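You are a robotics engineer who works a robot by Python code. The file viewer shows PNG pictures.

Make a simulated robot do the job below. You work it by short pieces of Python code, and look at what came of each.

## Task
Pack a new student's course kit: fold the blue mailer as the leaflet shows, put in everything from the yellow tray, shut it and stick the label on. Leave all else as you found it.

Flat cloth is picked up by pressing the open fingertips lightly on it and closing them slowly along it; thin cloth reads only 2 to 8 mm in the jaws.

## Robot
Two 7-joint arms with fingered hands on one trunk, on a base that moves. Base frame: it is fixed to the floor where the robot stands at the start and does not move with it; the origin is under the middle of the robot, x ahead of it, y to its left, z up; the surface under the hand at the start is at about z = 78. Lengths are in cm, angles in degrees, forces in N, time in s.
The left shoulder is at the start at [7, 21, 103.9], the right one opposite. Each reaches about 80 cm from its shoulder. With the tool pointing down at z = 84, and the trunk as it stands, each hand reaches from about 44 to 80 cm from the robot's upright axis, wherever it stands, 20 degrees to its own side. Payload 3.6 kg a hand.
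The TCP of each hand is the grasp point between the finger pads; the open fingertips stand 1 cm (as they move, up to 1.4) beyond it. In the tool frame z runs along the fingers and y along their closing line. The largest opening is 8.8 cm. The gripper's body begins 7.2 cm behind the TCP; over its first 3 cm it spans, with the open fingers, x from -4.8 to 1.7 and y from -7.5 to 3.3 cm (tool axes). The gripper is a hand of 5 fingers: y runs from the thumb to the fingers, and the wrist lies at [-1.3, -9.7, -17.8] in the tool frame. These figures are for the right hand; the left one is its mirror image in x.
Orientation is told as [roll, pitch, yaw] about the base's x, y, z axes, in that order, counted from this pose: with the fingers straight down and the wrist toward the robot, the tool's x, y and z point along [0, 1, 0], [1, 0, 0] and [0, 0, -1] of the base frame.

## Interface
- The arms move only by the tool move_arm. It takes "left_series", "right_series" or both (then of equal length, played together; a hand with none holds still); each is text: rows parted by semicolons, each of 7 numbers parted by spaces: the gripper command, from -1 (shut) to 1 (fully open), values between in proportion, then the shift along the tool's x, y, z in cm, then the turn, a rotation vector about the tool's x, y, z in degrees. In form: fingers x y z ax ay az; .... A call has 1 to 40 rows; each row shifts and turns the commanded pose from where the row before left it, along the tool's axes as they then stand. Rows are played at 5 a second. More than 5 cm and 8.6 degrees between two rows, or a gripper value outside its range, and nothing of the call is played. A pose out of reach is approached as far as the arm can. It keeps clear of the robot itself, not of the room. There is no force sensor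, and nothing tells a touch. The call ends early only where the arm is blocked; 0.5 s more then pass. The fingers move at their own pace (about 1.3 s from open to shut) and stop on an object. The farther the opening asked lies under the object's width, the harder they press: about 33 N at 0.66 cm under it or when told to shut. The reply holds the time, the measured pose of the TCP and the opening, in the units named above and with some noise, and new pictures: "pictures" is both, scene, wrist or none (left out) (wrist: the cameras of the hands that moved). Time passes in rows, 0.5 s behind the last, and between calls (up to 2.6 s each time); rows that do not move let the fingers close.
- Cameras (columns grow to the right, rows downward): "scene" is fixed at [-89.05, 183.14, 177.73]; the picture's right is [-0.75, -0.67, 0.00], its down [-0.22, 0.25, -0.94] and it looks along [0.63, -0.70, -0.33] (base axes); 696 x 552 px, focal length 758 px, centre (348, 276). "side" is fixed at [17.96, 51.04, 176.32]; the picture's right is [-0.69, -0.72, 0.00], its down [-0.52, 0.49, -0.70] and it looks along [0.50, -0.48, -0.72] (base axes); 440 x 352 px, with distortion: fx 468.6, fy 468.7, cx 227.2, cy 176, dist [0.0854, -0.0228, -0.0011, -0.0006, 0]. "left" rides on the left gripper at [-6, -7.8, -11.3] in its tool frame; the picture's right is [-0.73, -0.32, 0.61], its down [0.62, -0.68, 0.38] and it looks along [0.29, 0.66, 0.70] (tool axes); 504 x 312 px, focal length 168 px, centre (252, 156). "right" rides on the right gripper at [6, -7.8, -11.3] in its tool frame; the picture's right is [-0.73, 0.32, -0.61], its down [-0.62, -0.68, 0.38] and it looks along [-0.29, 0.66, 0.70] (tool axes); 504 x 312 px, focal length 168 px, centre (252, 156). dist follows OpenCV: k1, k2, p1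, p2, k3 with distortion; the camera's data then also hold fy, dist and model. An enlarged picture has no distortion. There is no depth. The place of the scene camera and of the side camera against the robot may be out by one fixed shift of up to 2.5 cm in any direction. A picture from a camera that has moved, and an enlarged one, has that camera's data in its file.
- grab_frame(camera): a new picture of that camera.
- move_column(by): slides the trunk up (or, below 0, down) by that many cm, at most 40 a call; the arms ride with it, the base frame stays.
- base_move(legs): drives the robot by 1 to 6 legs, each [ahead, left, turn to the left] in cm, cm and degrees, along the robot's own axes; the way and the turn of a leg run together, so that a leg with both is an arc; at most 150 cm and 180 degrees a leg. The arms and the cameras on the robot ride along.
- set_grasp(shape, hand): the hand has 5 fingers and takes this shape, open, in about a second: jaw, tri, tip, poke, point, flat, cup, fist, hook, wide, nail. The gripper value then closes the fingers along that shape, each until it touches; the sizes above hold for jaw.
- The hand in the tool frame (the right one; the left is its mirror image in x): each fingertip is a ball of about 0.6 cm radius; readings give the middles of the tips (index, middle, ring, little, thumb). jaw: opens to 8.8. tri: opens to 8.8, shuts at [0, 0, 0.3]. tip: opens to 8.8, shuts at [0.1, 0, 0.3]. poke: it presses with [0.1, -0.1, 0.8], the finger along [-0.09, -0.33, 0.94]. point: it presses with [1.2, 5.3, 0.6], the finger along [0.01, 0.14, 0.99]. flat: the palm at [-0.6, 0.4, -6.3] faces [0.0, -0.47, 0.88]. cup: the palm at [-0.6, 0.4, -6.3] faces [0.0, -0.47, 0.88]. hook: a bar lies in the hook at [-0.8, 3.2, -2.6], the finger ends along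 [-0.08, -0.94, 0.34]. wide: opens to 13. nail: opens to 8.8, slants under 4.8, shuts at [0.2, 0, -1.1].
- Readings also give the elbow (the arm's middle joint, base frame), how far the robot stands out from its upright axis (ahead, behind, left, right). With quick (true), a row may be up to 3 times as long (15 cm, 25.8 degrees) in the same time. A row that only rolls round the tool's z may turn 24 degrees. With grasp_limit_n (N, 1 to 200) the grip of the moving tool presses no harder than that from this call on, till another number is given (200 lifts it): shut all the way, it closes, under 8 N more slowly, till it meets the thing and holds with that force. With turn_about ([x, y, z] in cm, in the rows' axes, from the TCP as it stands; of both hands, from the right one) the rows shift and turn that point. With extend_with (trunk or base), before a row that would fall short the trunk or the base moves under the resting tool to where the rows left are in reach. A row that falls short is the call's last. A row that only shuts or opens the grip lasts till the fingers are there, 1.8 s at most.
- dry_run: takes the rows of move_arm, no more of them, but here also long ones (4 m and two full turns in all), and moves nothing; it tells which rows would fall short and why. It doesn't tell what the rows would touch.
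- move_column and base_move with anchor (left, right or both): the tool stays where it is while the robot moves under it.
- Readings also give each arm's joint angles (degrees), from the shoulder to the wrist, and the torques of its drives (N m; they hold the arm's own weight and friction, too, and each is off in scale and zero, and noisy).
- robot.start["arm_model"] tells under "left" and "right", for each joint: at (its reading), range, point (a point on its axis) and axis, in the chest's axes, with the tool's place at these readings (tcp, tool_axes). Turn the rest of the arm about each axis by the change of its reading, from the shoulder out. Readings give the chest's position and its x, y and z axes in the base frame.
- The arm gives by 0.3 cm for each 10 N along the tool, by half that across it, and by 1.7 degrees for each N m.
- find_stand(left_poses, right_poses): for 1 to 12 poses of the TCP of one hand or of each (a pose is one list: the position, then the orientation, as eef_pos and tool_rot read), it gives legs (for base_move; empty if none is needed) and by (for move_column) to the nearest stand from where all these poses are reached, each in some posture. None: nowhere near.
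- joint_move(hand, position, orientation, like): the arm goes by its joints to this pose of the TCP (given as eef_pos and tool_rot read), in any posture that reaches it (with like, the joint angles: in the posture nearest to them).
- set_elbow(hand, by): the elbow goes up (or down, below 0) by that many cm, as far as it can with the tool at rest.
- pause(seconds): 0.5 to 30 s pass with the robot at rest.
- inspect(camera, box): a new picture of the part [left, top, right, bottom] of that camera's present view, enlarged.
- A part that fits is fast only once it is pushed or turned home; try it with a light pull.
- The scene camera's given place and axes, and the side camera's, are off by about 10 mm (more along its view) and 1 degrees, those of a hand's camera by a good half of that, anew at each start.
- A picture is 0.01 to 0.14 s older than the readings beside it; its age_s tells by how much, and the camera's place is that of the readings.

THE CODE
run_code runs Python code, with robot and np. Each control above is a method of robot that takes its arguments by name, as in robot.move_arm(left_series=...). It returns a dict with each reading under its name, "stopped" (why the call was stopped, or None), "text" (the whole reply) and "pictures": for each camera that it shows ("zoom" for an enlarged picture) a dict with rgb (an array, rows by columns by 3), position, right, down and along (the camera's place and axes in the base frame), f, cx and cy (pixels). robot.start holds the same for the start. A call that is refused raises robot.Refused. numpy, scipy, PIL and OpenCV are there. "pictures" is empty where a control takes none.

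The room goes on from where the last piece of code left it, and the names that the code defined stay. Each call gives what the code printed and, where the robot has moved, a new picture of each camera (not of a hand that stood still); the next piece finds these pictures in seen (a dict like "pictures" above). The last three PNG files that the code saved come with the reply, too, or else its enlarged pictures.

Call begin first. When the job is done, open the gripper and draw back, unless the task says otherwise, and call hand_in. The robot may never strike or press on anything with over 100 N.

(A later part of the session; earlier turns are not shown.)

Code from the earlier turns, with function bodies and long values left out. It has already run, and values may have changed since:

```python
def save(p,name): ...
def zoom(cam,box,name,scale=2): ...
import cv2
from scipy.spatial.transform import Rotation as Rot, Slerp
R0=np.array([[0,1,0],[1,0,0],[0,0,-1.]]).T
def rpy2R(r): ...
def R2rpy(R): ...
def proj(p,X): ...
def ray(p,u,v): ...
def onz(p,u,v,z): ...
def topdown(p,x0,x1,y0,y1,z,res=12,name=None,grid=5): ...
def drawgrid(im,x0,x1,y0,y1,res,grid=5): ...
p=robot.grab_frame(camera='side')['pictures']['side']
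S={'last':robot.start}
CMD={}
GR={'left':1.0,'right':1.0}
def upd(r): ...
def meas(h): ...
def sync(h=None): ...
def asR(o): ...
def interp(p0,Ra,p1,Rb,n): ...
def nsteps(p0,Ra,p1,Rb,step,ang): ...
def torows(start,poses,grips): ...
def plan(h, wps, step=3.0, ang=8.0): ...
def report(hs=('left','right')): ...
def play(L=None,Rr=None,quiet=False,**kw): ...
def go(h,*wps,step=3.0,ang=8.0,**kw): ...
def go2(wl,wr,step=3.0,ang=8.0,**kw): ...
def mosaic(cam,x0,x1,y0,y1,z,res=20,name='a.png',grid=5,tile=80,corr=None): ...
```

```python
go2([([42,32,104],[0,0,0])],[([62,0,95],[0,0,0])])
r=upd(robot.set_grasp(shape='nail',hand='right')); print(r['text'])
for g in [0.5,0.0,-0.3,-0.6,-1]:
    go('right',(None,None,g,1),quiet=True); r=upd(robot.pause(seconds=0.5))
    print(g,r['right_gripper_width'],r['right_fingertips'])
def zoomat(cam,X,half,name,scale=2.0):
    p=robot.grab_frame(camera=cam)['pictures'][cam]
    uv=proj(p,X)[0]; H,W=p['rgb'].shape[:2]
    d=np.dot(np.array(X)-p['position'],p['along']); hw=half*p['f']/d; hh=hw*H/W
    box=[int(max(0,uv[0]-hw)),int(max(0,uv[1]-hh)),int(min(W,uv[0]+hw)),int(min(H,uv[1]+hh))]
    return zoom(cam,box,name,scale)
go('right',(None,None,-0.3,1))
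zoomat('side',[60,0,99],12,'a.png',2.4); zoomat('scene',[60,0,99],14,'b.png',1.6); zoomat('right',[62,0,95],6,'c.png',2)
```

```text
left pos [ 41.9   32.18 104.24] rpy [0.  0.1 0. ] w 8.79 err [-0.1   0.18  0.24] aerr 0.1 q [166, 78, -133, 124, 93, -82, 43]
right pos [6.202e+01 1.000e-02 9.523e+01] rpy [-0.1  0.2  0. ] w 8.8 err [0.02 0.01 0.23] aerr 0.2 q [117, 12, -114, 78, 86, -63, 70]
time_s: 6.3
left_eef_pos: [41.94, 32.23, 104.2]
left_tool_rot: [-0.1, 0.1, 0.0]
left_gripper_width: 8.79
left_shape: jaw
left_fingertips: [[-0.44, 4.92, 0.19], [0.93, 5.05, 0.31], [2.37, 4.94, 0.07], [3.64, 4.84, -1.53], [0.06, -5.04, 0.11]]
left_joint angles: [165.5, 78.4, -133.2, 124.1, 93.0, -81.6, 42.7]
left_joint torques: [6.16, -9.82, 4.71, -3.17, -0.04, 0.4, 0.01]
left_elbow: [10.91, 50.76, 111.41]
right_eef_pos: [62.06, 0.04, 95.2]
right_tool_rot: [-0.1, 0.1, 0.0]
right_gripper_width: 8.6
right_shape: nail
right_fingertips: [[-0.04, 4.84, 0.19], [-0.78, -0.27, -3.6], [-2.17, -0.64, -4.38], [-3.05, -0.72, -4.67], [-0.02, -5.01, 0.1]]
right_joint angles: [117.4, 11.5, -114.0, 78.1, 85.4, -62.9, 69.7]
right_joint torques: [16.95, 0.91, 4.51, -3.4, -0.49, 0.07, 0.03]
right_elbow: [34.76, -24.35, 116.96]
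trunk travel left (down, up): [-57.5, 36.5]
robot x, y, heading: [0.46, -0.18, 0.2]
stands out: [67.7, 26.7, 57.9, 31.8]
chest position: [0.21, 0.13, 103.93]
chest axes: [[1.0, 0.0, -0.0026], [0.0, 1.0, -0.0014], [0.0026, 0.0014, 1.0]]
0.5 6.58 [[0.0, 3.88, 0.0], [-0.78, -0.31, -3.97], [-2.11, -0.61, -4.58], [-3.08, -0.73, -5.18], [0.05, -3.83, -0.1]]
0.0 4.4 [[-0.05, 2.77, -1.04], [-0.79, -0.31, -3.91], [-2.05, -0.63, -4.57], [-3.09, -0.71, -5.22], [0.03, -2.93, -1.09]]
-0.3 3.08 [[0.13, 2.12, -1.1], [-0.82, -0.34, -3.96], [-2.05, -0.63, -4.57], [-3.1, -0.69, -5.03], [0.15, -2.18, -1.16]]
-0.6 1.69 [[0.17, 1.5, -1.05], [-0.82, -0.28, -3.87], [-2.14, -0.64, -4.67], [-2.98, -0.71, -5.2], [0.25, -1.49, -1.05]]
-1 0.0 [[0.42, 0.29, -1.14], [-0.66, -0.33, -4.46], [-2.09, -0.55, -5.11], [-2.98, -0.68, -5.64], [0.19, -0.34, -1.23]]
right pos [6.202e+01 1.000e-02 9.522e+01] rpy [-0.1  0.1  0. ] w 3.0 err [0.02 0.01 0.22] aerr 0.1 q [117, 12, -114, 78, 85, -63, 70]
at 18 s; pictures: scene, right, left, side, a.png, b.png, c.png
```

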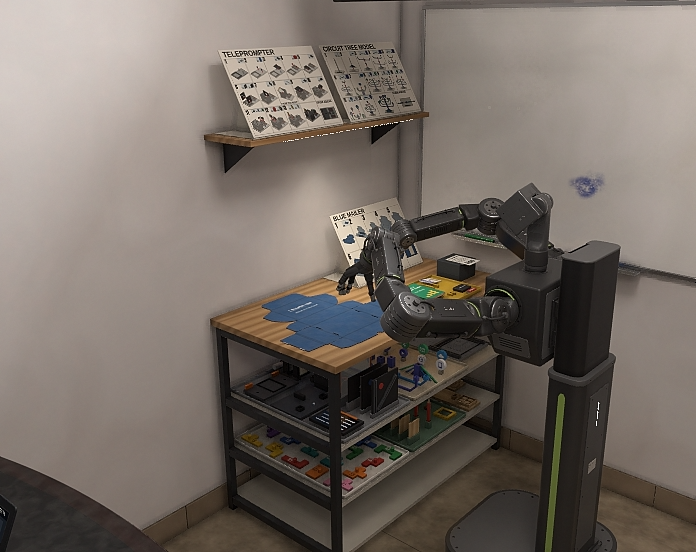

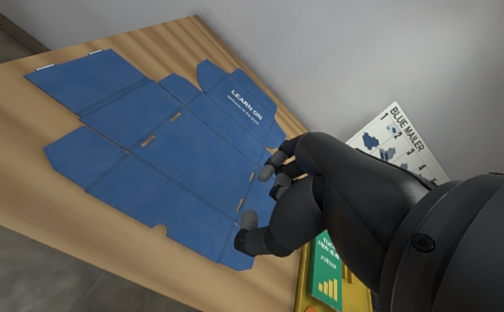

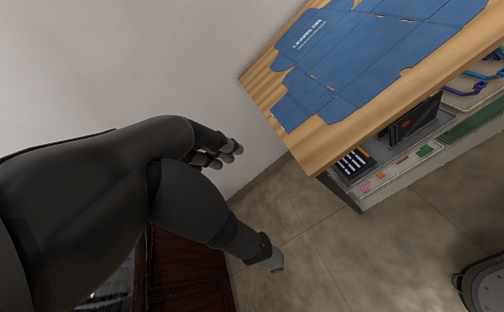

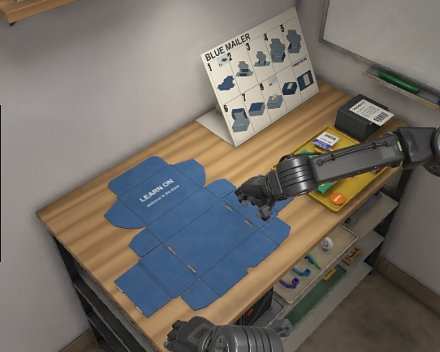

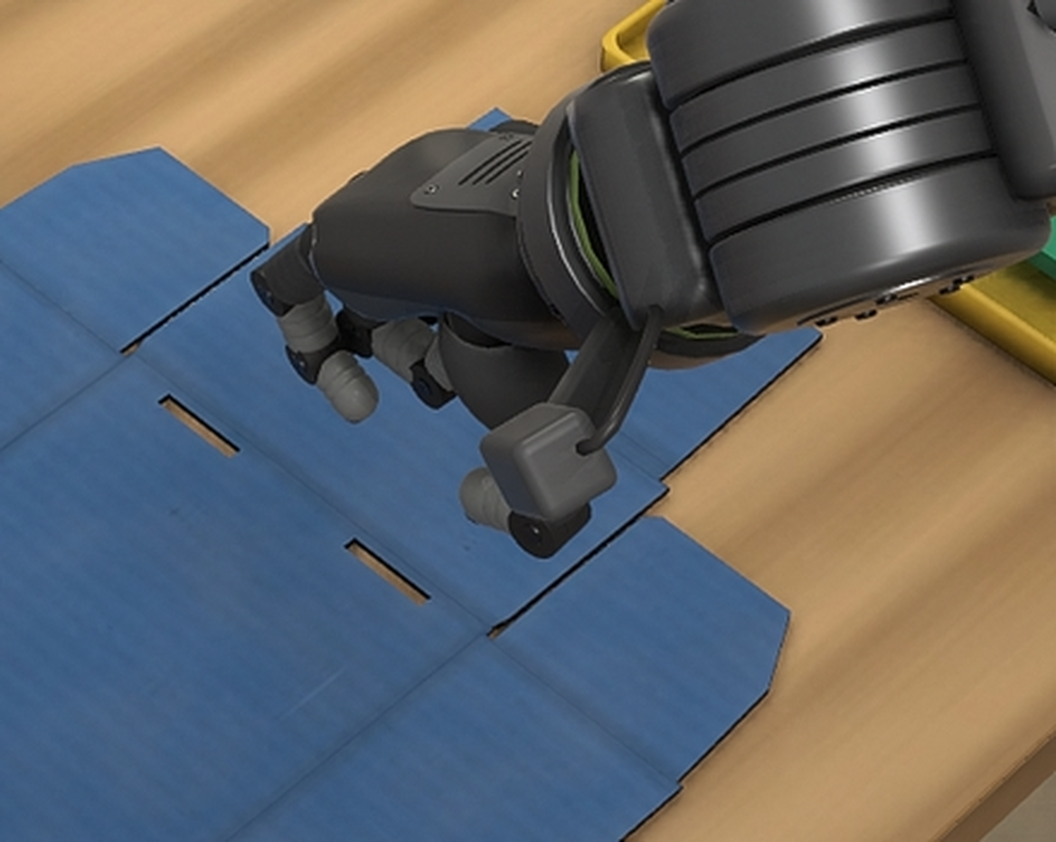

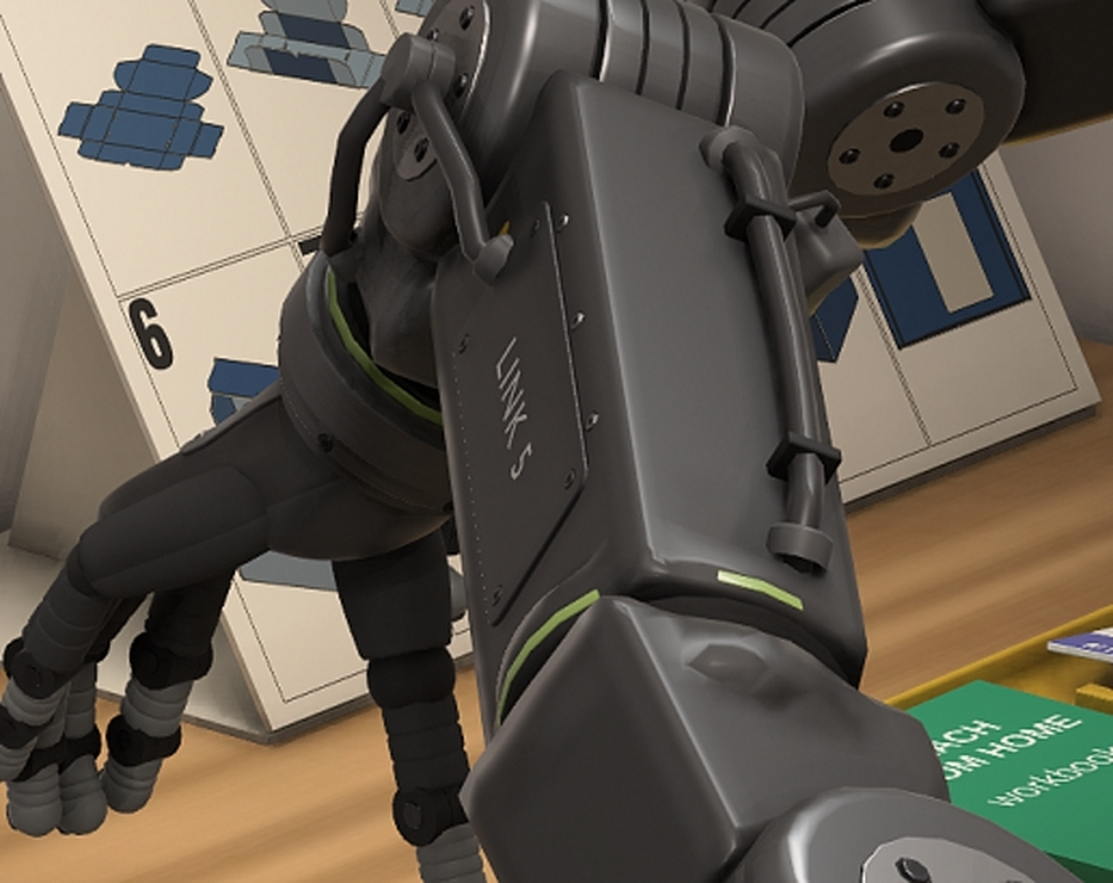

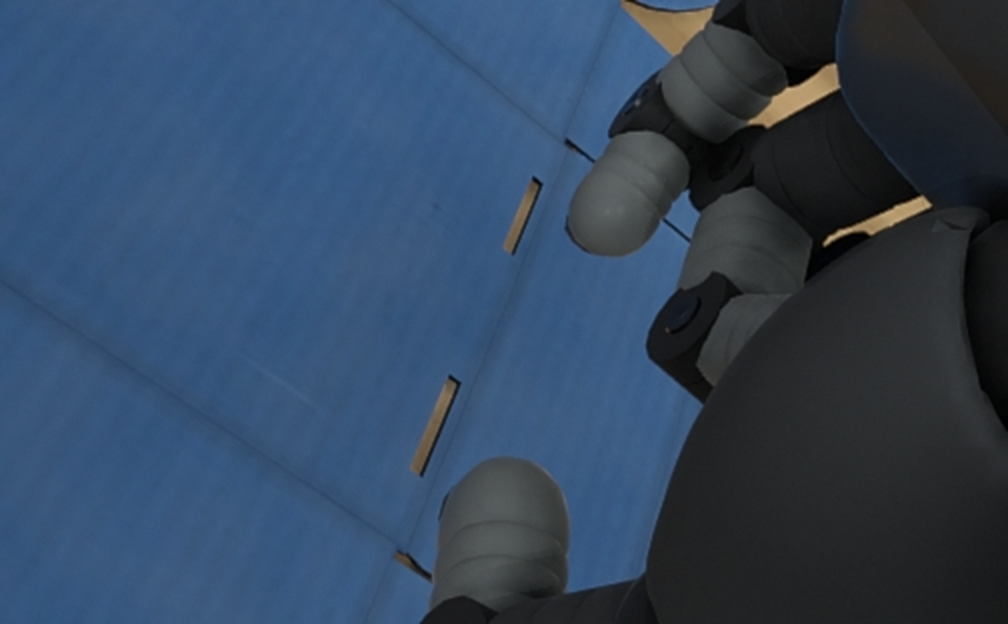

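```python
AM=robot.start['arm_model']
def fk(h,q,pts=False):
    m=AM[h]; R=np.eye(3); t=np.zeros(3); P=[];A=[]
    for i in range(7):
        a=np.array(m['axis'][i]); a=a/np.linalg.norm(a); p=np.array(m['point'][i])
        P.append(R@p+t); A.append(R@a)
        Ri=Rot.from_rotvec(a*np.radians(q[i]-m['at'][i])).as_matrix()
        t=t+R@(p-Ri@p); R=R@Ri
    x=R@np.array(m['tcp'])+t; Rt=R@np.array(m['tool_axes']).T
    return (x,Rt,np.array(P),np.array(A)) if pts else (x,Rt)
def chest():
    r=S['last']; return np.array(r['chest position']),np.array(r['chest axes']).T
for h in ['left','right']:
    x,Rt=fk(h,S['last'][h+'_joint angles']); c,Rc=chest(); print(c+Rc@x,R2rpy(Rc@Rt),meas(h)[0])
def ik(h,p,R,c=None,Rc=np.eye(3),q0=None,it=60):
    if c is None: c,Rc=chest()
    p=Rc.T@(np.array(p,float)-c); R=Rc.T@asR(R); rg=np.array(AM[h]['range'])
    q=np.array(q0 if q0 is not None else S['last'][h+'_joint angles'],float)
    for k in range(it):
        x,Rt,P,A=fk(h,q,True)
        e=np.r_[p-x,20*Rot.from_matrix(R@Rt.T).as_rotvec()]
        if np.linalg.norm(e)<0.02: break
        J=np.vstack([np.cross(A,x-P).T,20*A.T])
        free=np.ones(7,bool)
        for _ in range(3):
            Jf=J*free; dq=np.degrees(Jf.T@np.linalg.solve(Jf@Jf.T+0.5*np.eye(6),e))
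            bad=((q<=rg[:,0]+1e-6)&(dq<0))|((q>=rg[:,1]-1e-6)&(dq>0))
            if not (bad&free).any(): break
            free&=~bad
        dq*=min(1,15/max(1e-9,abs(dq).max())); q=np.clip(q+dq,rg[:,0],rg[:,1])
    return q,np.linalg.norm(e)
go2([([38,45,88],[0,-20,20])],[([62,0,97],[0,0,39])])
zoomat('scene',[61,0,100],9,'a.png',1.6)
```

```text
[ 41.58415365  32.12005761 104.29149027] [-0.07387784 -0.04652082  0.02881966] [ 41.94  32.23 104.2 ]
[ 6.17492595e+01 -8.28501308e-03  9.54392526e+01] [-0.03623199  0.02010694 -0.07017932] [6.202e+01 1.000e-02 9.522e+01]
left pos [ 41.82  32.71 103.14] rpy [ 0.1 -1.1  1.2] w 8.79 err [  3.82 -12.29  15.14] aerr 26.6 q [169, 81, -138, 126, 90, -81, 44]
right pos [6.200e+01 2.000e-02 9.566e+01] rpy [ 0.2 -0.2  7.7] w 3.01 err [ 0.    0.02 -1.34] aerr 31.3 q [117, 14, -113, 79, 87, -59, 62]
at 19 s; pictures: scene, right, left, side, a.png
```

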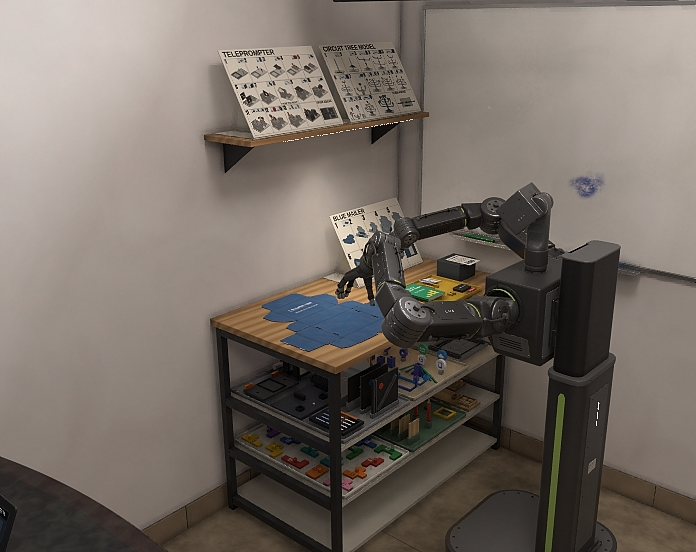

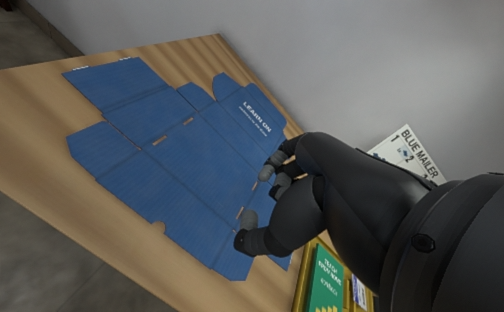

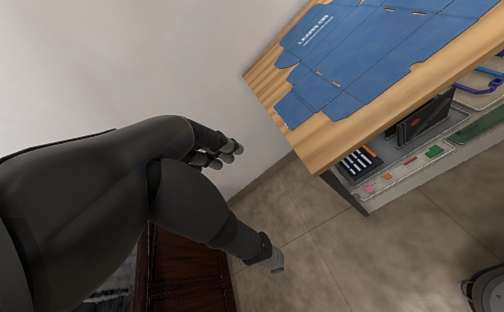

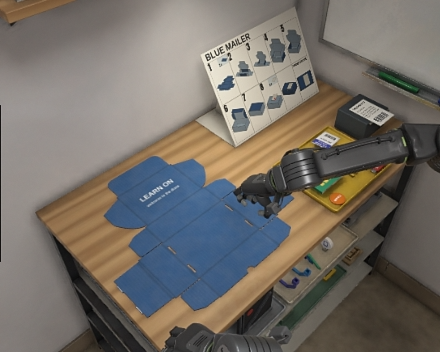

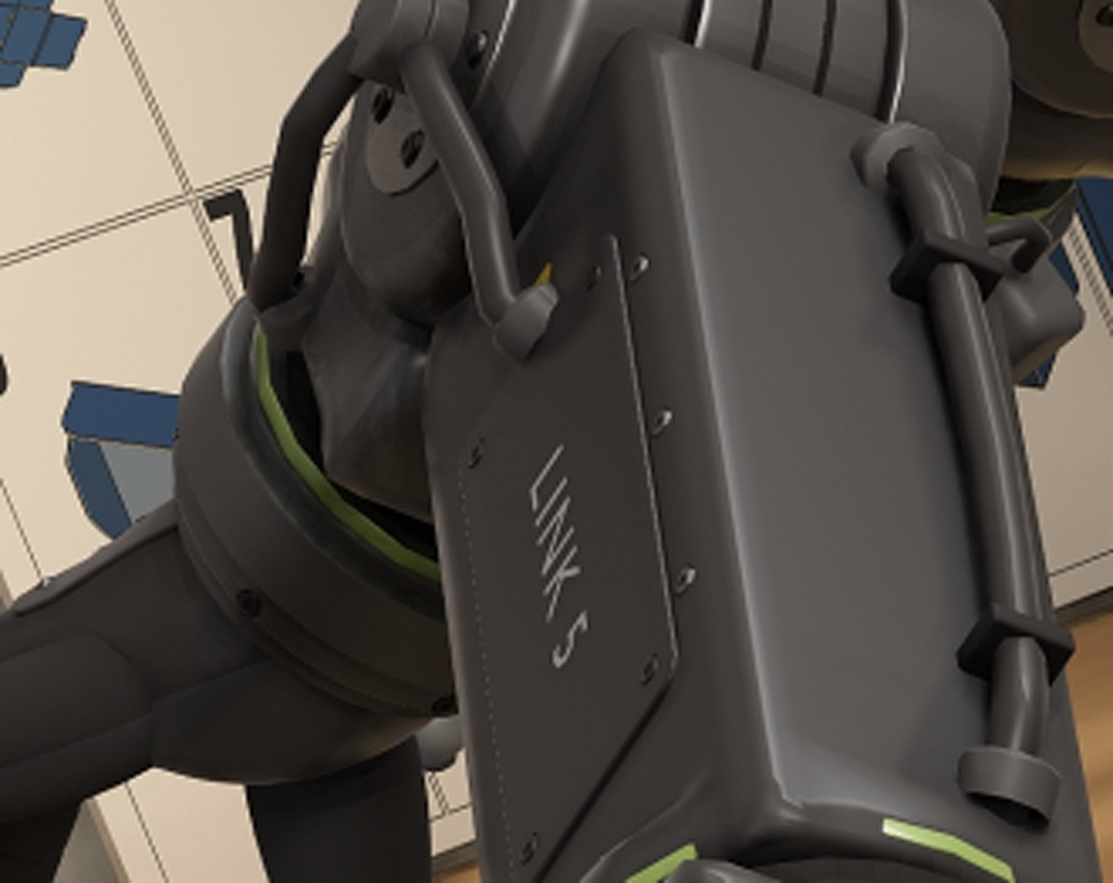

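```python
print(S['last']['text']); print(S['last'].keys())
```

```text
time_s: 19.5
left_eef_pos: [41.82, 32.71, 103.14]
left_tool_rot: [0.1, -1.1, 1.2]
left_gripper_width: 8.79
left_shape: jaw
left_fingertips: [[-0.44, 4.92, 0.19], [0.93, 5.05, 0.31], [2.37, 4.94, 0.07], [3.64, 4.84, -1.53], [0.06, -5.04, 0.11]]
left_joint angles: [168.9, 80.7, -137.5, 126.2, 89.9, -81.3, 43.8]
left_joint torques: [6.01, -10.79, 5.28, -2.93, -0.03, 0.29, 0.04]
left_elbow: [10.28, 50.98, 110.16]
left hand out of reach, approached as far as the arm can: row 1 (row 1: joint 1, 6 at its end (1 is at the shoulder); short by 1.8 cm and 2.0 degrees)
right_eef_pos: [62.0, 0.02, 95.66]
right_tool_rot: [0.2, -0.2, 7.7]
right_gripper_width: 3.01
right_shape: nail
right_fingertips: [[0.07, 2.06, -1.0], [-0.66, -0.46, -3.94], [-2.12, -0.64, -4.7], [-3.08, -0.67, -5.21], [0.1, -2.18, -1.03]]
right_joint angles: [117.4, 14.0, -113.4, 79.4, 86.8, -58.7, 61.6]
right_joint torques: [16.83, 0.53, 4.62, -3.23, -0.43, 0.12, 0.06]
right_elbow: [34.52, -25.72, 116.98]
left joints allow a turn about the tool's z of: [80.0, 0.0]
right joints allow a turn about the tool's z of: [60.0, -80.0]
trunk travel left (down, up): [-57.5, 36.5]
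robot x, y, heading: [0.46, -0.18, 0.2]
stands out: [67.4, 26.7, 58.2, 33.1]
chest position: [0.29, 0.16, 103.91]
chest axes: [[1.0, 0.0, -0.0025], [0.0, 1.0, -0.0013], [0.0025, 0.0013, 1.0]]
dict_keys(['stopped', 'text', 'time_s', 'left_eef_pos', 'left_tool_rot', 'left_gripper_width', 'left_shape', 'left_fingertips', 'left_joint angles', 'left_joint torques', 'left_elbow', 'left hand out of reach, approached as far as the arm can', 'right_eef_pos', 'right_tool_rot', 'right_gripper_width', 'right_shape', 'right_fingertips', 'right_joint angles', 'right_joint torques', 'right_elbow', "left joints allow a turn about the tool's z of", "right joints allow a turn about the tool's z of", 'trunk travel left (down, up)', 'robot x, y, heading', 'stands out', 'chest position', 'chest axes', 'pictures'])
at 19 s; pictures: none, as the robot has not moved
```

```python
STD=set(robot.start.keys())|{"left joints allow a turn about the tool's z of","right joints allow a turn about the tool's z of"}
def extra(r): return {k:v for k,v in r.items() if k not in STD}
def play(L=None,Rr=None,quiet=False,check=True,**kw):
    tr={}
    if L is not None: tr['left']=(list(L[0]),list(L[1]))
    if Rr is not None: tr['right']=(list(Rr[0]),list(Rr[1]))
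    n=max(len(v[0]) for v in tr.values())
    for h,(ps,gs) in tr.items():
        while len(ps)<n: ps.append(ps[-1]); gs.append(gs[-1])
    for i in range(0,n,40):
        args={h+'_series':'; '.join(torows(CMD[h],ps[i:i+40],gs[i:i+40])) for h,(ps,gs) in tr.items()}
        r=upd(robot.move_arm(pictures='none',**args,**kw))
        for h,(ps,gs) in tr.items(): CMD[h]=ps[i:i+40][-1]; GR[h]=gs[i:i+40][-1]
        ex=extra(r)
        if ex: print('EXTRA',ex)
        if r['stopped'] or any('reach' in k for k in ex):
            print('STOPPED:',r['stopped']); report(tuple(tr))
            for h in tr: sync(h)
            raise RuntimeError('move ended early')
    if not quiet: report(tuple(tr))
    return True
np.set_printoptions(suppress=True,precision=2,linewidth=160)
sync()
rows='; '.join(torows(CMD['left'],*plan('left',[([45,32,100],[0,-30,0]),([42,36,84],[0,-50,10])])))
d=robot.dry_run(left_series=rows); print(d['text']); print(d.keys())
```

```text
left hand would fall short: row 5, 6, 7, 8, 9, 10 (row 5: joint 4 at its end (1 is at the shoulder); short by 1.6 cm and 2.0 degrees; another posture of the arm reaches the last pose; with extend_with the robot looks for a place from which the rows are in reach)
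left fingertips at the last pose, as now bent (base frame): [[45.4, 36.1, 87.6], [45.3, 37.5, 87.6], [44.9, 38.9, 87.8], [43.3, 39.9, 88.7], [39.0, 35.5, 80.0]]
dict_keys(['stopped', 'text', 'left hand would fall short', 'left fingertips at the last pose, as now bent (base frame)', 'pictures'])
at 19 s; pictures: scene, side
```

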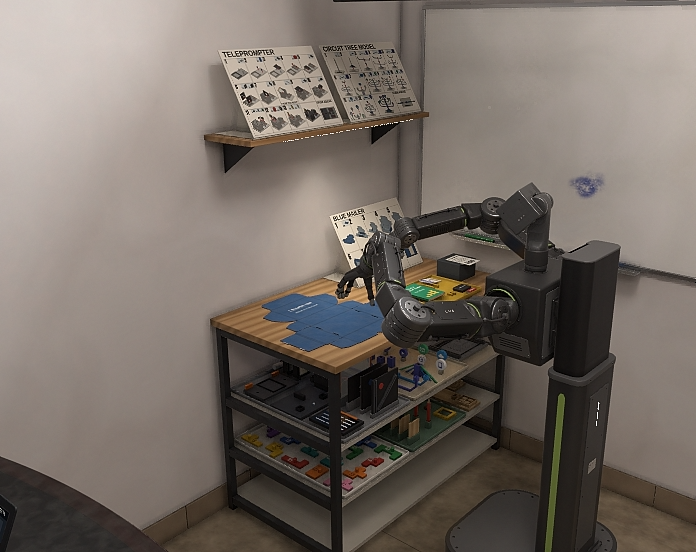

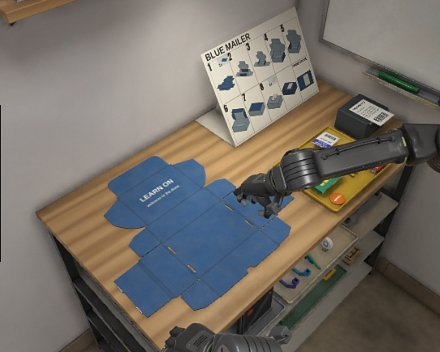

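```python
def rod(a,t):
    K=np.array([[0,-a[2],a[1]],[a[2],0,-a[0]],[-a[1],a[0],0]]); return np.eye(3)+np.sin(t)*K+(1-np.cos(t))*K@K
AX={h:np.array(AM[h]['axis'])/np.linalg.norm(AM[h]['axis'],axis=1)[:,None] for h in AM}
PT={h:np.array(AM[h]['point']) for h in AM}
def fk(h,q,pts=False):
    m=AM[h]; R=np.eye(3); t=np.zeros(3); P=np.zeros((7,3));A=np.zeros((7,3))
    for i in range(7):
        a=AX[h][i]; p=PT[h][i]; P[i]=R@p+t; A[i]=R@a
        Ri=rod(a,np.radians(q[i]-m['at'][i])); t=t+R@(p-Ri@p); R=R@Ri
    x=R@np.array(m['tcp'])+t; Rt=R@np.array(m['tool_axes']).T
    return (x,Rt,P,A) if pts else (x,Rt)
import time; t0=time.time()
rng=np.random.default_rng(0)
tests=[(np.array([rng.uniform(60,92),rng.uniform(-20,8),rng.uniform(79,95)]),[rng.uniform(-30,40),rng.uniform(-45,15),rng.uniform(-10,90)]) for i in range(80)]
for bx in [10,18,24]:
    out=[]
    for cz in [104,112,120,128]:
        n=0
        for p,o in tests:
            q,e=ik('right',p,o,c=np.array([bx,3,cz]),q0=[90,25,-80,80,70,-50,40],it=30); n+=e<0.3
        out.append(int(n))
    print(bx,out)
print(time.time()-t0)
```

```text
10 [48, 45, 40, 32]
18 [66, 67, 59, 51]
24 [71, 73, 72, 64]
8.520801782608032
at 19 s; pictures: none, as the robot has not moved
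```

```python
p1=zoom('scene',[430,440,570,552],'a.png',1.4)
p2=zoom('left',[400,220,504,312],'b.png',1.8)
print({k:v for k,v in p1.items() if k!='rgb'},p1['rgb'].shape)
print({k:v for k,v in p2.items() if k!='rgb'},p2['rgb'].shape)
ps=robot.grab_frame(camera='scene')['pictures']['scene']
topdown(ps,-30,70,-50,50,22,res=8,name='c.png',grid=10)
```

```text
{'position': array([-89.05, 183.14, 177.73]), 'right': array([-0.75, -0.67,  0.  ]), 'down': array([-0.22,  0.25, -0.94]), 'along': array([ 0.63, -0.7 , -0.33]), 'f': 3737.4, 'cx': -401.1, 'cy': -808.3, 'age_s': 0.069} (552, 696, 3)
{'position': array([ 33.96,  26.66, 114.32]), 'right': array([-0.3 , -0.73, -0.62]), 'down': array([-0.69,  0.61, -0.39]), 'along': array([ 0.66,  0.31, -0.68]), 'f': 570.1, 'cx': -350.6, 'cy': -217.0, 'age_s': 0.042} (312, 504, 3)
at 19 s; pictures: a.png, b.png, c.png
```

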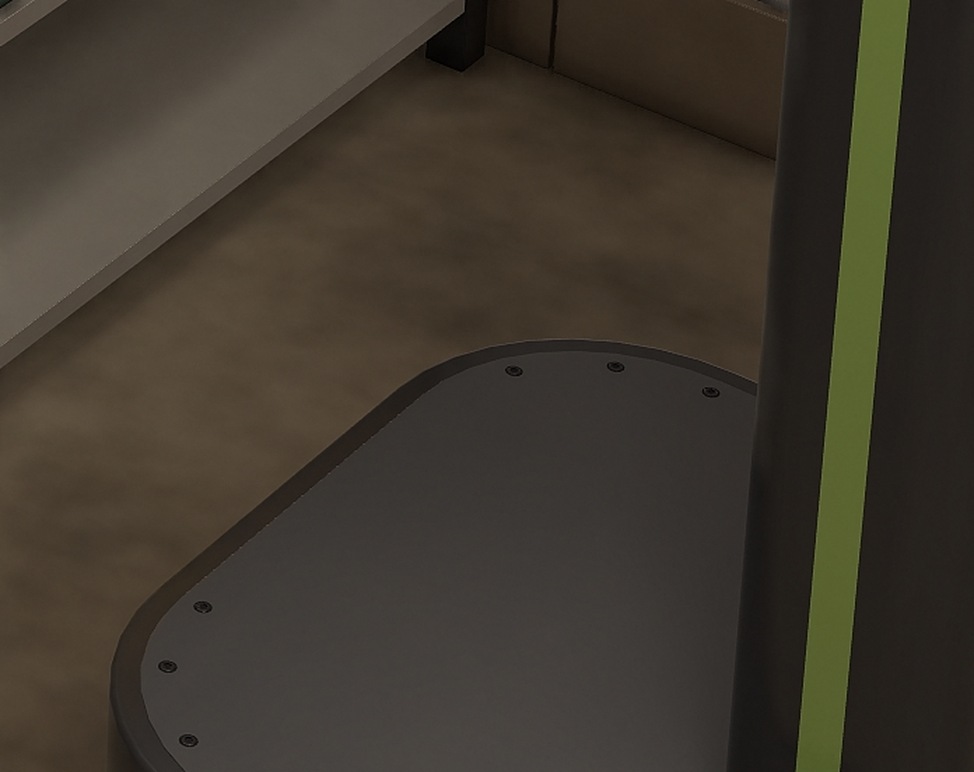

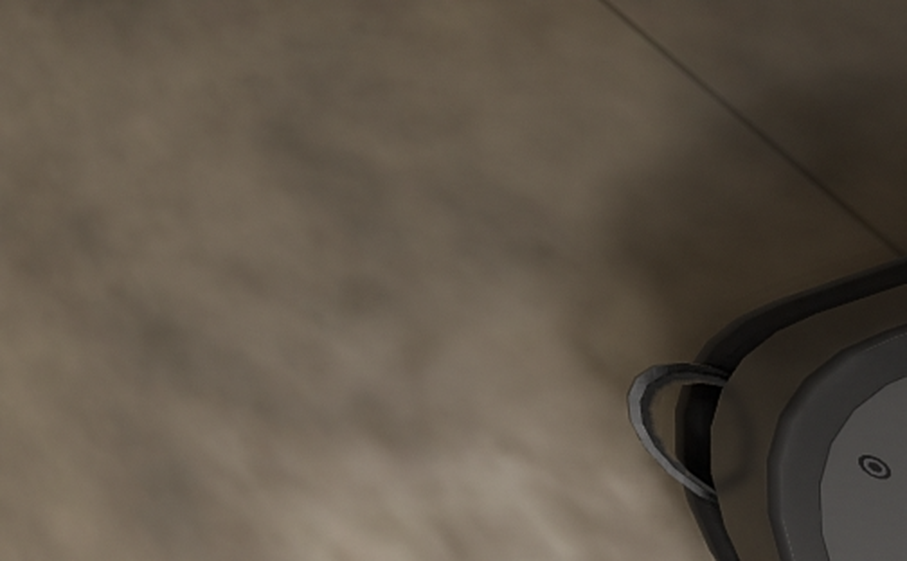

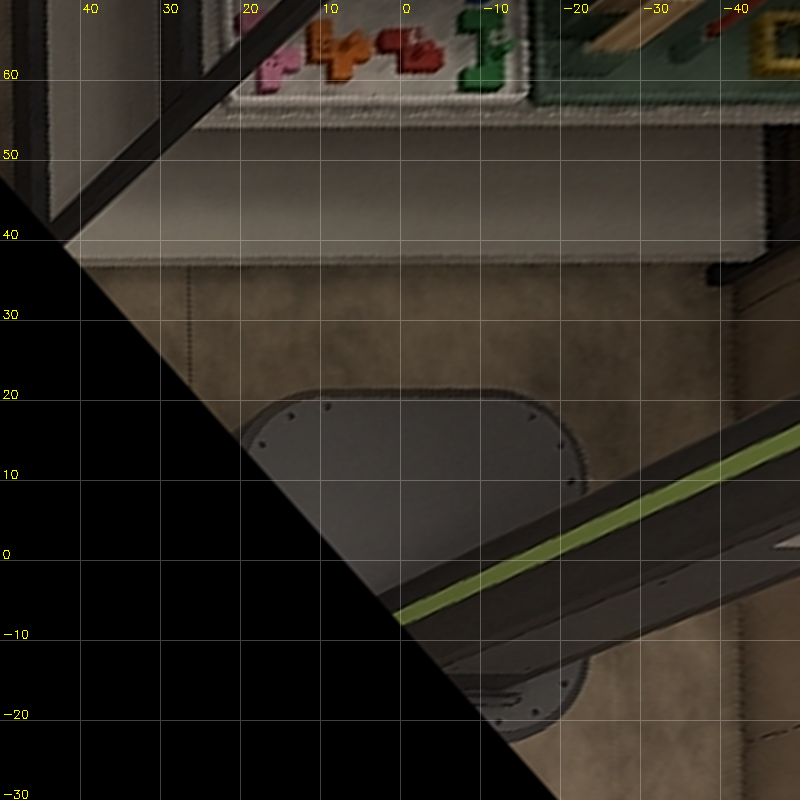

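```python
r=upd(robot.move_column(by=10)); print(r['stopped'])
r=upd(robot.base_move(legs=[[20,3,0]])); print(r['text']); sync()
```

```text
None
time_s: 23.9
left_eef_pos: [61.72, 35.66, 113.09]
left_tool_rot: [0.1, -1.1, 1.1]
left_gripper_width: 8.79
left_shape: jaw
left_fingertips: [[-0.44, 4.92, 0.19], [0.93, 5.05, 0.31], [2.37, 4.94, 0.07], [3.64, 4.84, -1.53], [0.06, -5.04, 0.11]]
left_joint angles: [169.8, 80.5, -138.3, 126.2, 90.2, -81.2, 43.7]
left_joint torques: [5.3, -10.5, 4.68, -3.04, -0.11, 0.47, -0.01]
left_elbow: [30.5, 53.66, 120.28]
right_eef_pos: [82.07, 2.82, 105.68]
right_tool_rot: [0.2, -0.1, 7.6]
right_gripper_width: 3.01
right_shape: nail
right_fingertips: [[0.07, 2.06, -1.0], [-0.66, -0.46, -3.94], [-2.12, -0.64, -4.7], [-3.08, -0.67, -5.21], [0.1, -2.18, -1.03]]
right_joint angles: [117.8, 13.9, -113.9, 79.4, 87.3, -58.4, 61.7]
right_joint torques: [16.18, 0.42, 4.5, -3.52, -0.38, 0.14, 0.01]
right_elbow: [54.48, -22.82, 127.07]
trunk travel left (down, up): [-67.4, 26.6]
robot x, y, heading: [19.76, 2.95, -0.1]
stands out: [67.3, 26.7, 58.2, 33.1]
chest position: [20.23, 3.04, 113.87]
chest axes: [[1.0, -0.0011, -0.0021], [0.0011, 1.0, -0.0012], [0.0021, 0.0012, 1.0]]
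at 24 s; pictures: scene, right, left, side
```

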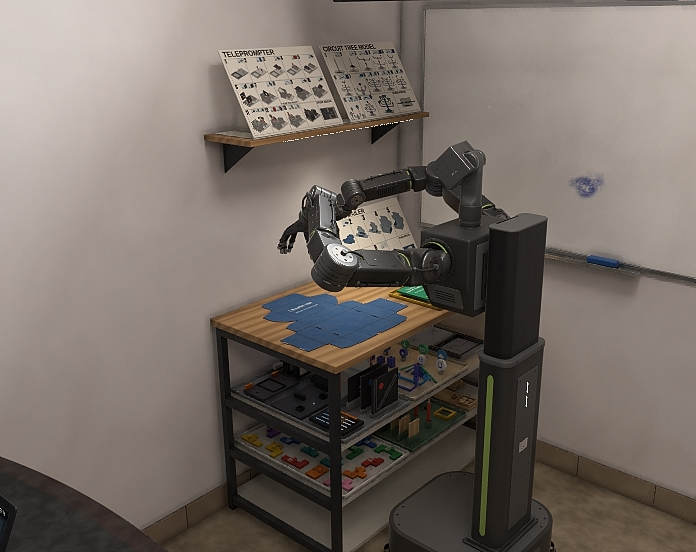

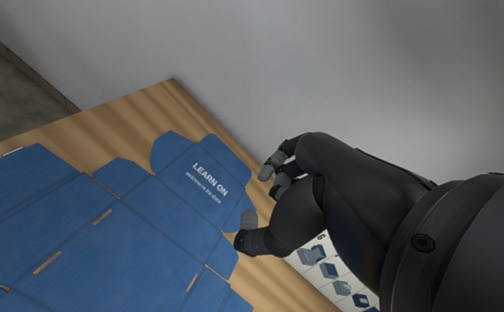

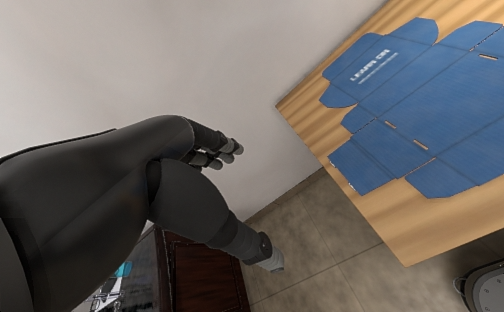

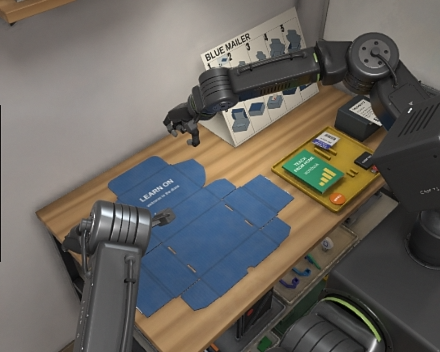

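```python
def hires(cam,k=3,box=None):
    W,H={'left':(504,312),'right':(504,312),'side':(440,352),'scene':(696,552)}[cam]
    tw,th=W/k,H/k
    if box is None: box=[0,0,W,H]
    nx=int(np.ceil((box[2]-box[0])/(tw-3))); ny=int(np.ceil((box[3]-box[1])/(th-3)))
    xs=np.linspace(box[0],max(box[0],box[2]-tw),nx); ys=np.linspace(box[1],max(box[1],box[3]-th),ny)
    tiles=[robot.inspect(camera=cam,box=[float(min(x,W-tw)),float(min(y,H-th)),float(min(x,W-tw)+tw),float(min(y,H-th)+th)])['pictures']['zoom'] for y in ys for x in xs]
    f=np.mean([t['f'] for t in tiles])
    l=min(-t['cx']/t['f'] for t in tiles); tp=min(-t['cy']/t['f'] for t in tiles)
    rr=max((t['rgb'].shape[1]-t['cx'])/t['f'] for t in tiles); b=max((t['rgb'].shape[0]-t['cy'])/t['f'] for t in tiles)
    cx,cy=-l*f,-tp*f; w,hh=int((rr-l)*f),int((b-tp)*f)
    acc=np.zeros((hh,w,3),np.float32); wt=np.zeros((hh,w),np.float32)
    for t in tiles:
        s=f/t['f']; M=np.array([[s,0,cx-0.5-s*(t['cx']-0.5)],[0,s,cy-0.5-s*(t['cy']-0.5)]])
        m=cv2.warpAffine(np.ones(t['rgb'].shape[:2],np.float32),M,(w,hh)); m=(m>0.99).astype(np.float32)
        acc+=cv2.warpAffine(t['rgb'],M,(w,hh),flags=cv2.INTER_LINEAR).astype(np.float32)*m[...,None]; wt+=m
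    p={k2:np.mean([t[k2] for t in tiles],0) for k2 in ['position','right','down','along']}
    p.update(rgb=(acc/np.maximum(wt,1)[...,None]).astype(np.uint8),f=f,cx=cx,cy=cy,cam=cam); return p
CAL=[]
t0=time.time()
go2([([68,28,100],[0,-10,0])],[([70,-12,100],[0,-10,0])])
for h in ['left','right']: CAL.append(hires(h,2))
print(time.time()-t0)
save(CAL[0],'a.png'); save(CAL[1],'b.png')
```

```text
left pos [ 68.15  28.13 100.03] rpy [ 0.3 -9.9 -0.2] w 8.79 err [0.15 0.13 0.03] aerr 0.3 q [127, 72, -126, 134, 52, -62, 73]
right pos [ 69.93 -11.97  99.8 ] rpy [  0.  -10.    0.1] w 3.01 err [-0.07  0.03 -0.2 ] aerr 0.1 q [124, 47, -125, 130, 52, -64, 95]
8.38300108909607
at 26 s; pictures: scene, right, left, side, a.png, b.png
```

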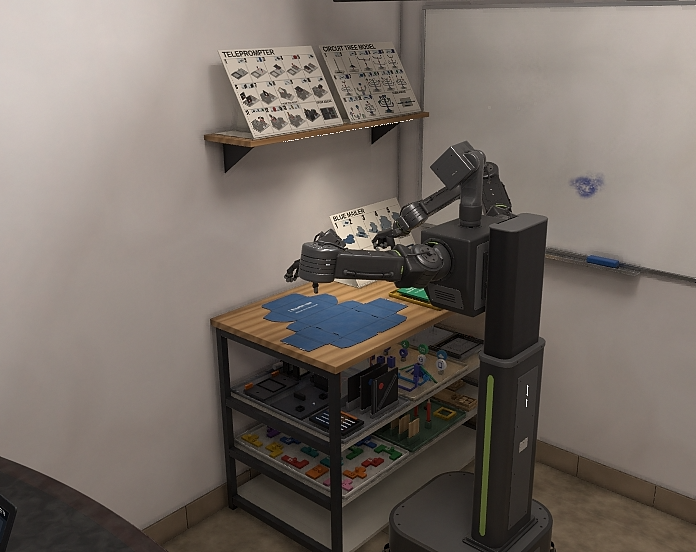

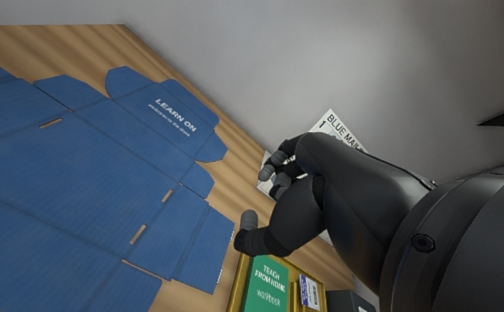

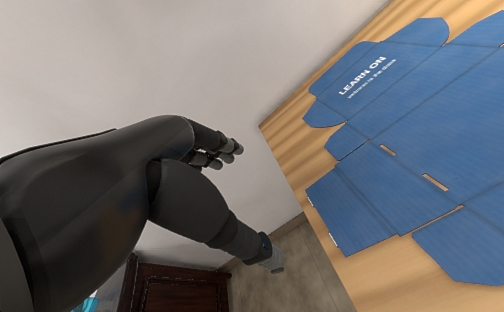

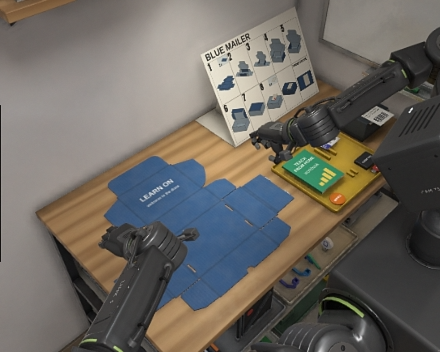

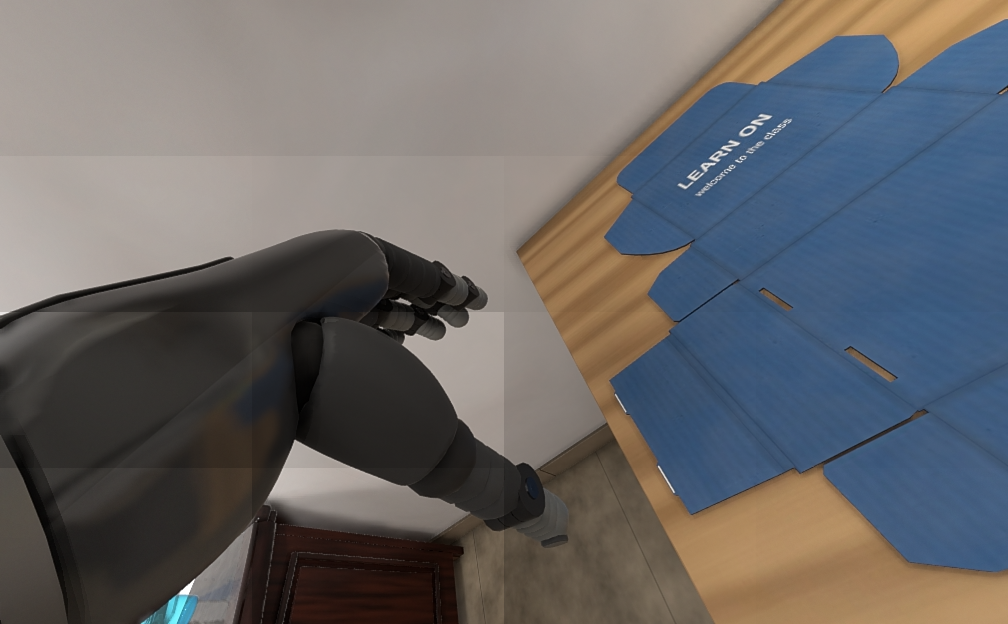

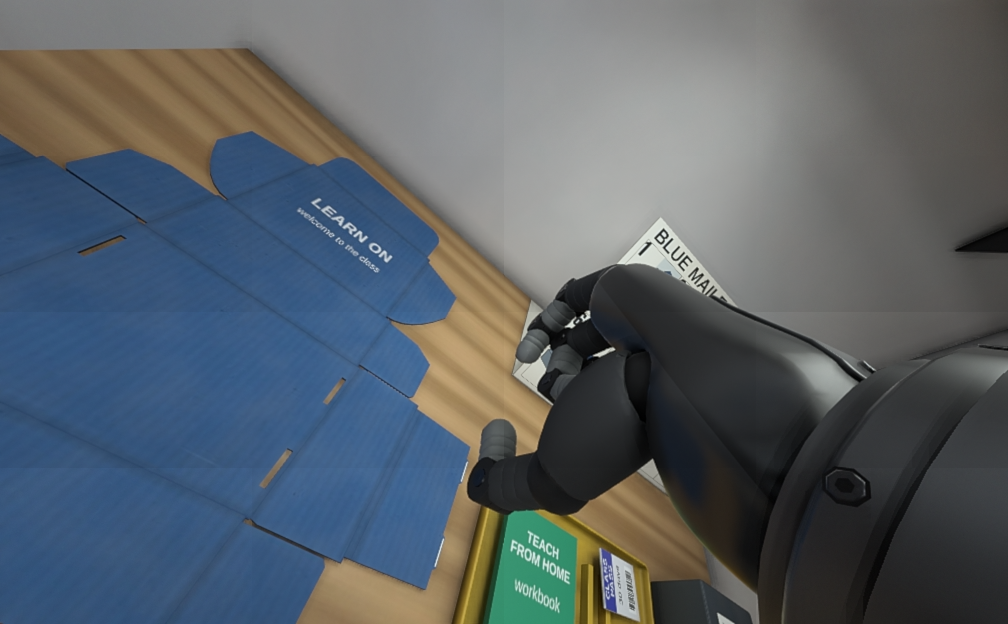

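```python
SC=hires('scene',6,[255,280,415,360])
sets=[([66,22,94],[0,5,-45],[66,-16,94],[0,5,45]),
      ([76,30,96],[-20,0,-75],[76,-24,98],[20,0,75]),
      ([70,18,100],[15,10,-20],[70,-12,100],[-15,10,20]),
      ([80,22,92],[-25,-10,-10],[80,-16,92],[25,-10,10]),
      ([64,16,90],[0,-5,0],[64,-10,90],[0,-5,0])]
for a,b,c,d in sets:
    try:
        go2([(a,b)],[(c,d)])
    except RuntimeError as e: print(e)
    upd(robot.pause(seconds=0.5))
    for h in ['left','right']: CAL.append(hires(h,2))
ims=[cv2.resize(c['rgb'],(504,312)) for c in CAL[2:]]
save(np.vstack([np.hstack(ims[i:i+2]) for i in range(0,10,2)]),'a.png')
```

```text
left pos [66.16 22.09 93.82] rpy [ -0.2   5.  -45. ] w 8.79 err [ 0.16  0.09 -0.18] aerr 0.2 q [117, 62, -124, 121, 88, -44, 14]
right pos [ 66.09 -15.91  93.85] rpy [ 0.   4.6 45.1] w 3.01 err [ 0.09  0.09 -0.15] aerr 0.4 q [115, 63, -123, 122, 87, -44, 14]
left pos [76.15 30.07 95.87] rpy [-20.    0.2 -74.9] w 8.79 err [ 0.15  0.07 -0.13] aerr 0.2 q [106, 39, -130, 54, 160, -80, -72]
right pos [ 75.98 -23.9   97.88] rpy [19.7 -0.3 75. ] w 3.01 err [-0.02  0.1  -0.12] aerr 0.4 q [109, 39, -133, 55, 163, -81, -72]
left pos [70.39 18.15 99.75] rpy [ 15.2  10.1 -19.9] w 8.79 err [ 0.39  0.15 -0.25] aerr 0.2 q [135, 33, -135, 116, 84, -54, 54]
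right pos [ 70.11 -11.81  99.92] rpy [-14.9  10.2  19.9] w 3.01 err [ 0.11  0.19 -0.08] aerr 0.3 q [140, 27, -142, 116, 88, -47, 55]
left pos [80.09 22.2  92.06] rpy [-24.8 -10.   -9.9] w 8.79 err [0.09 0.2  0.06] aerr 0.2 q [102, 55, -122, 97, 81, -16, 48]
right pos [ 80.1  -15.81  91.88] rpy [ 24.9 -10.   10.1] w 3.01 err [ 0.1   0.19 -0.12] aerr 0.1 q [102, 55, -121, 98, 80, -16, 48]
left pos [64.22 16.19 90.07] rpy [-0.1 -5.4  0.1] w 8.79 err [0.22 0.19 0.07] aerr 0.4 q [101, 48, -118, 137, 36, -76, 102]
right pos [63.97 -9.92 89.94] rpy [ 0.2 -5.4  0.2] w 3.01 err [-0.03  0.08 -0.06] aerr 0.5 q [99, 47, -116, 137, 36, -77, 102]
at 40 s; pictures: scene, right, left, side, a.png
```

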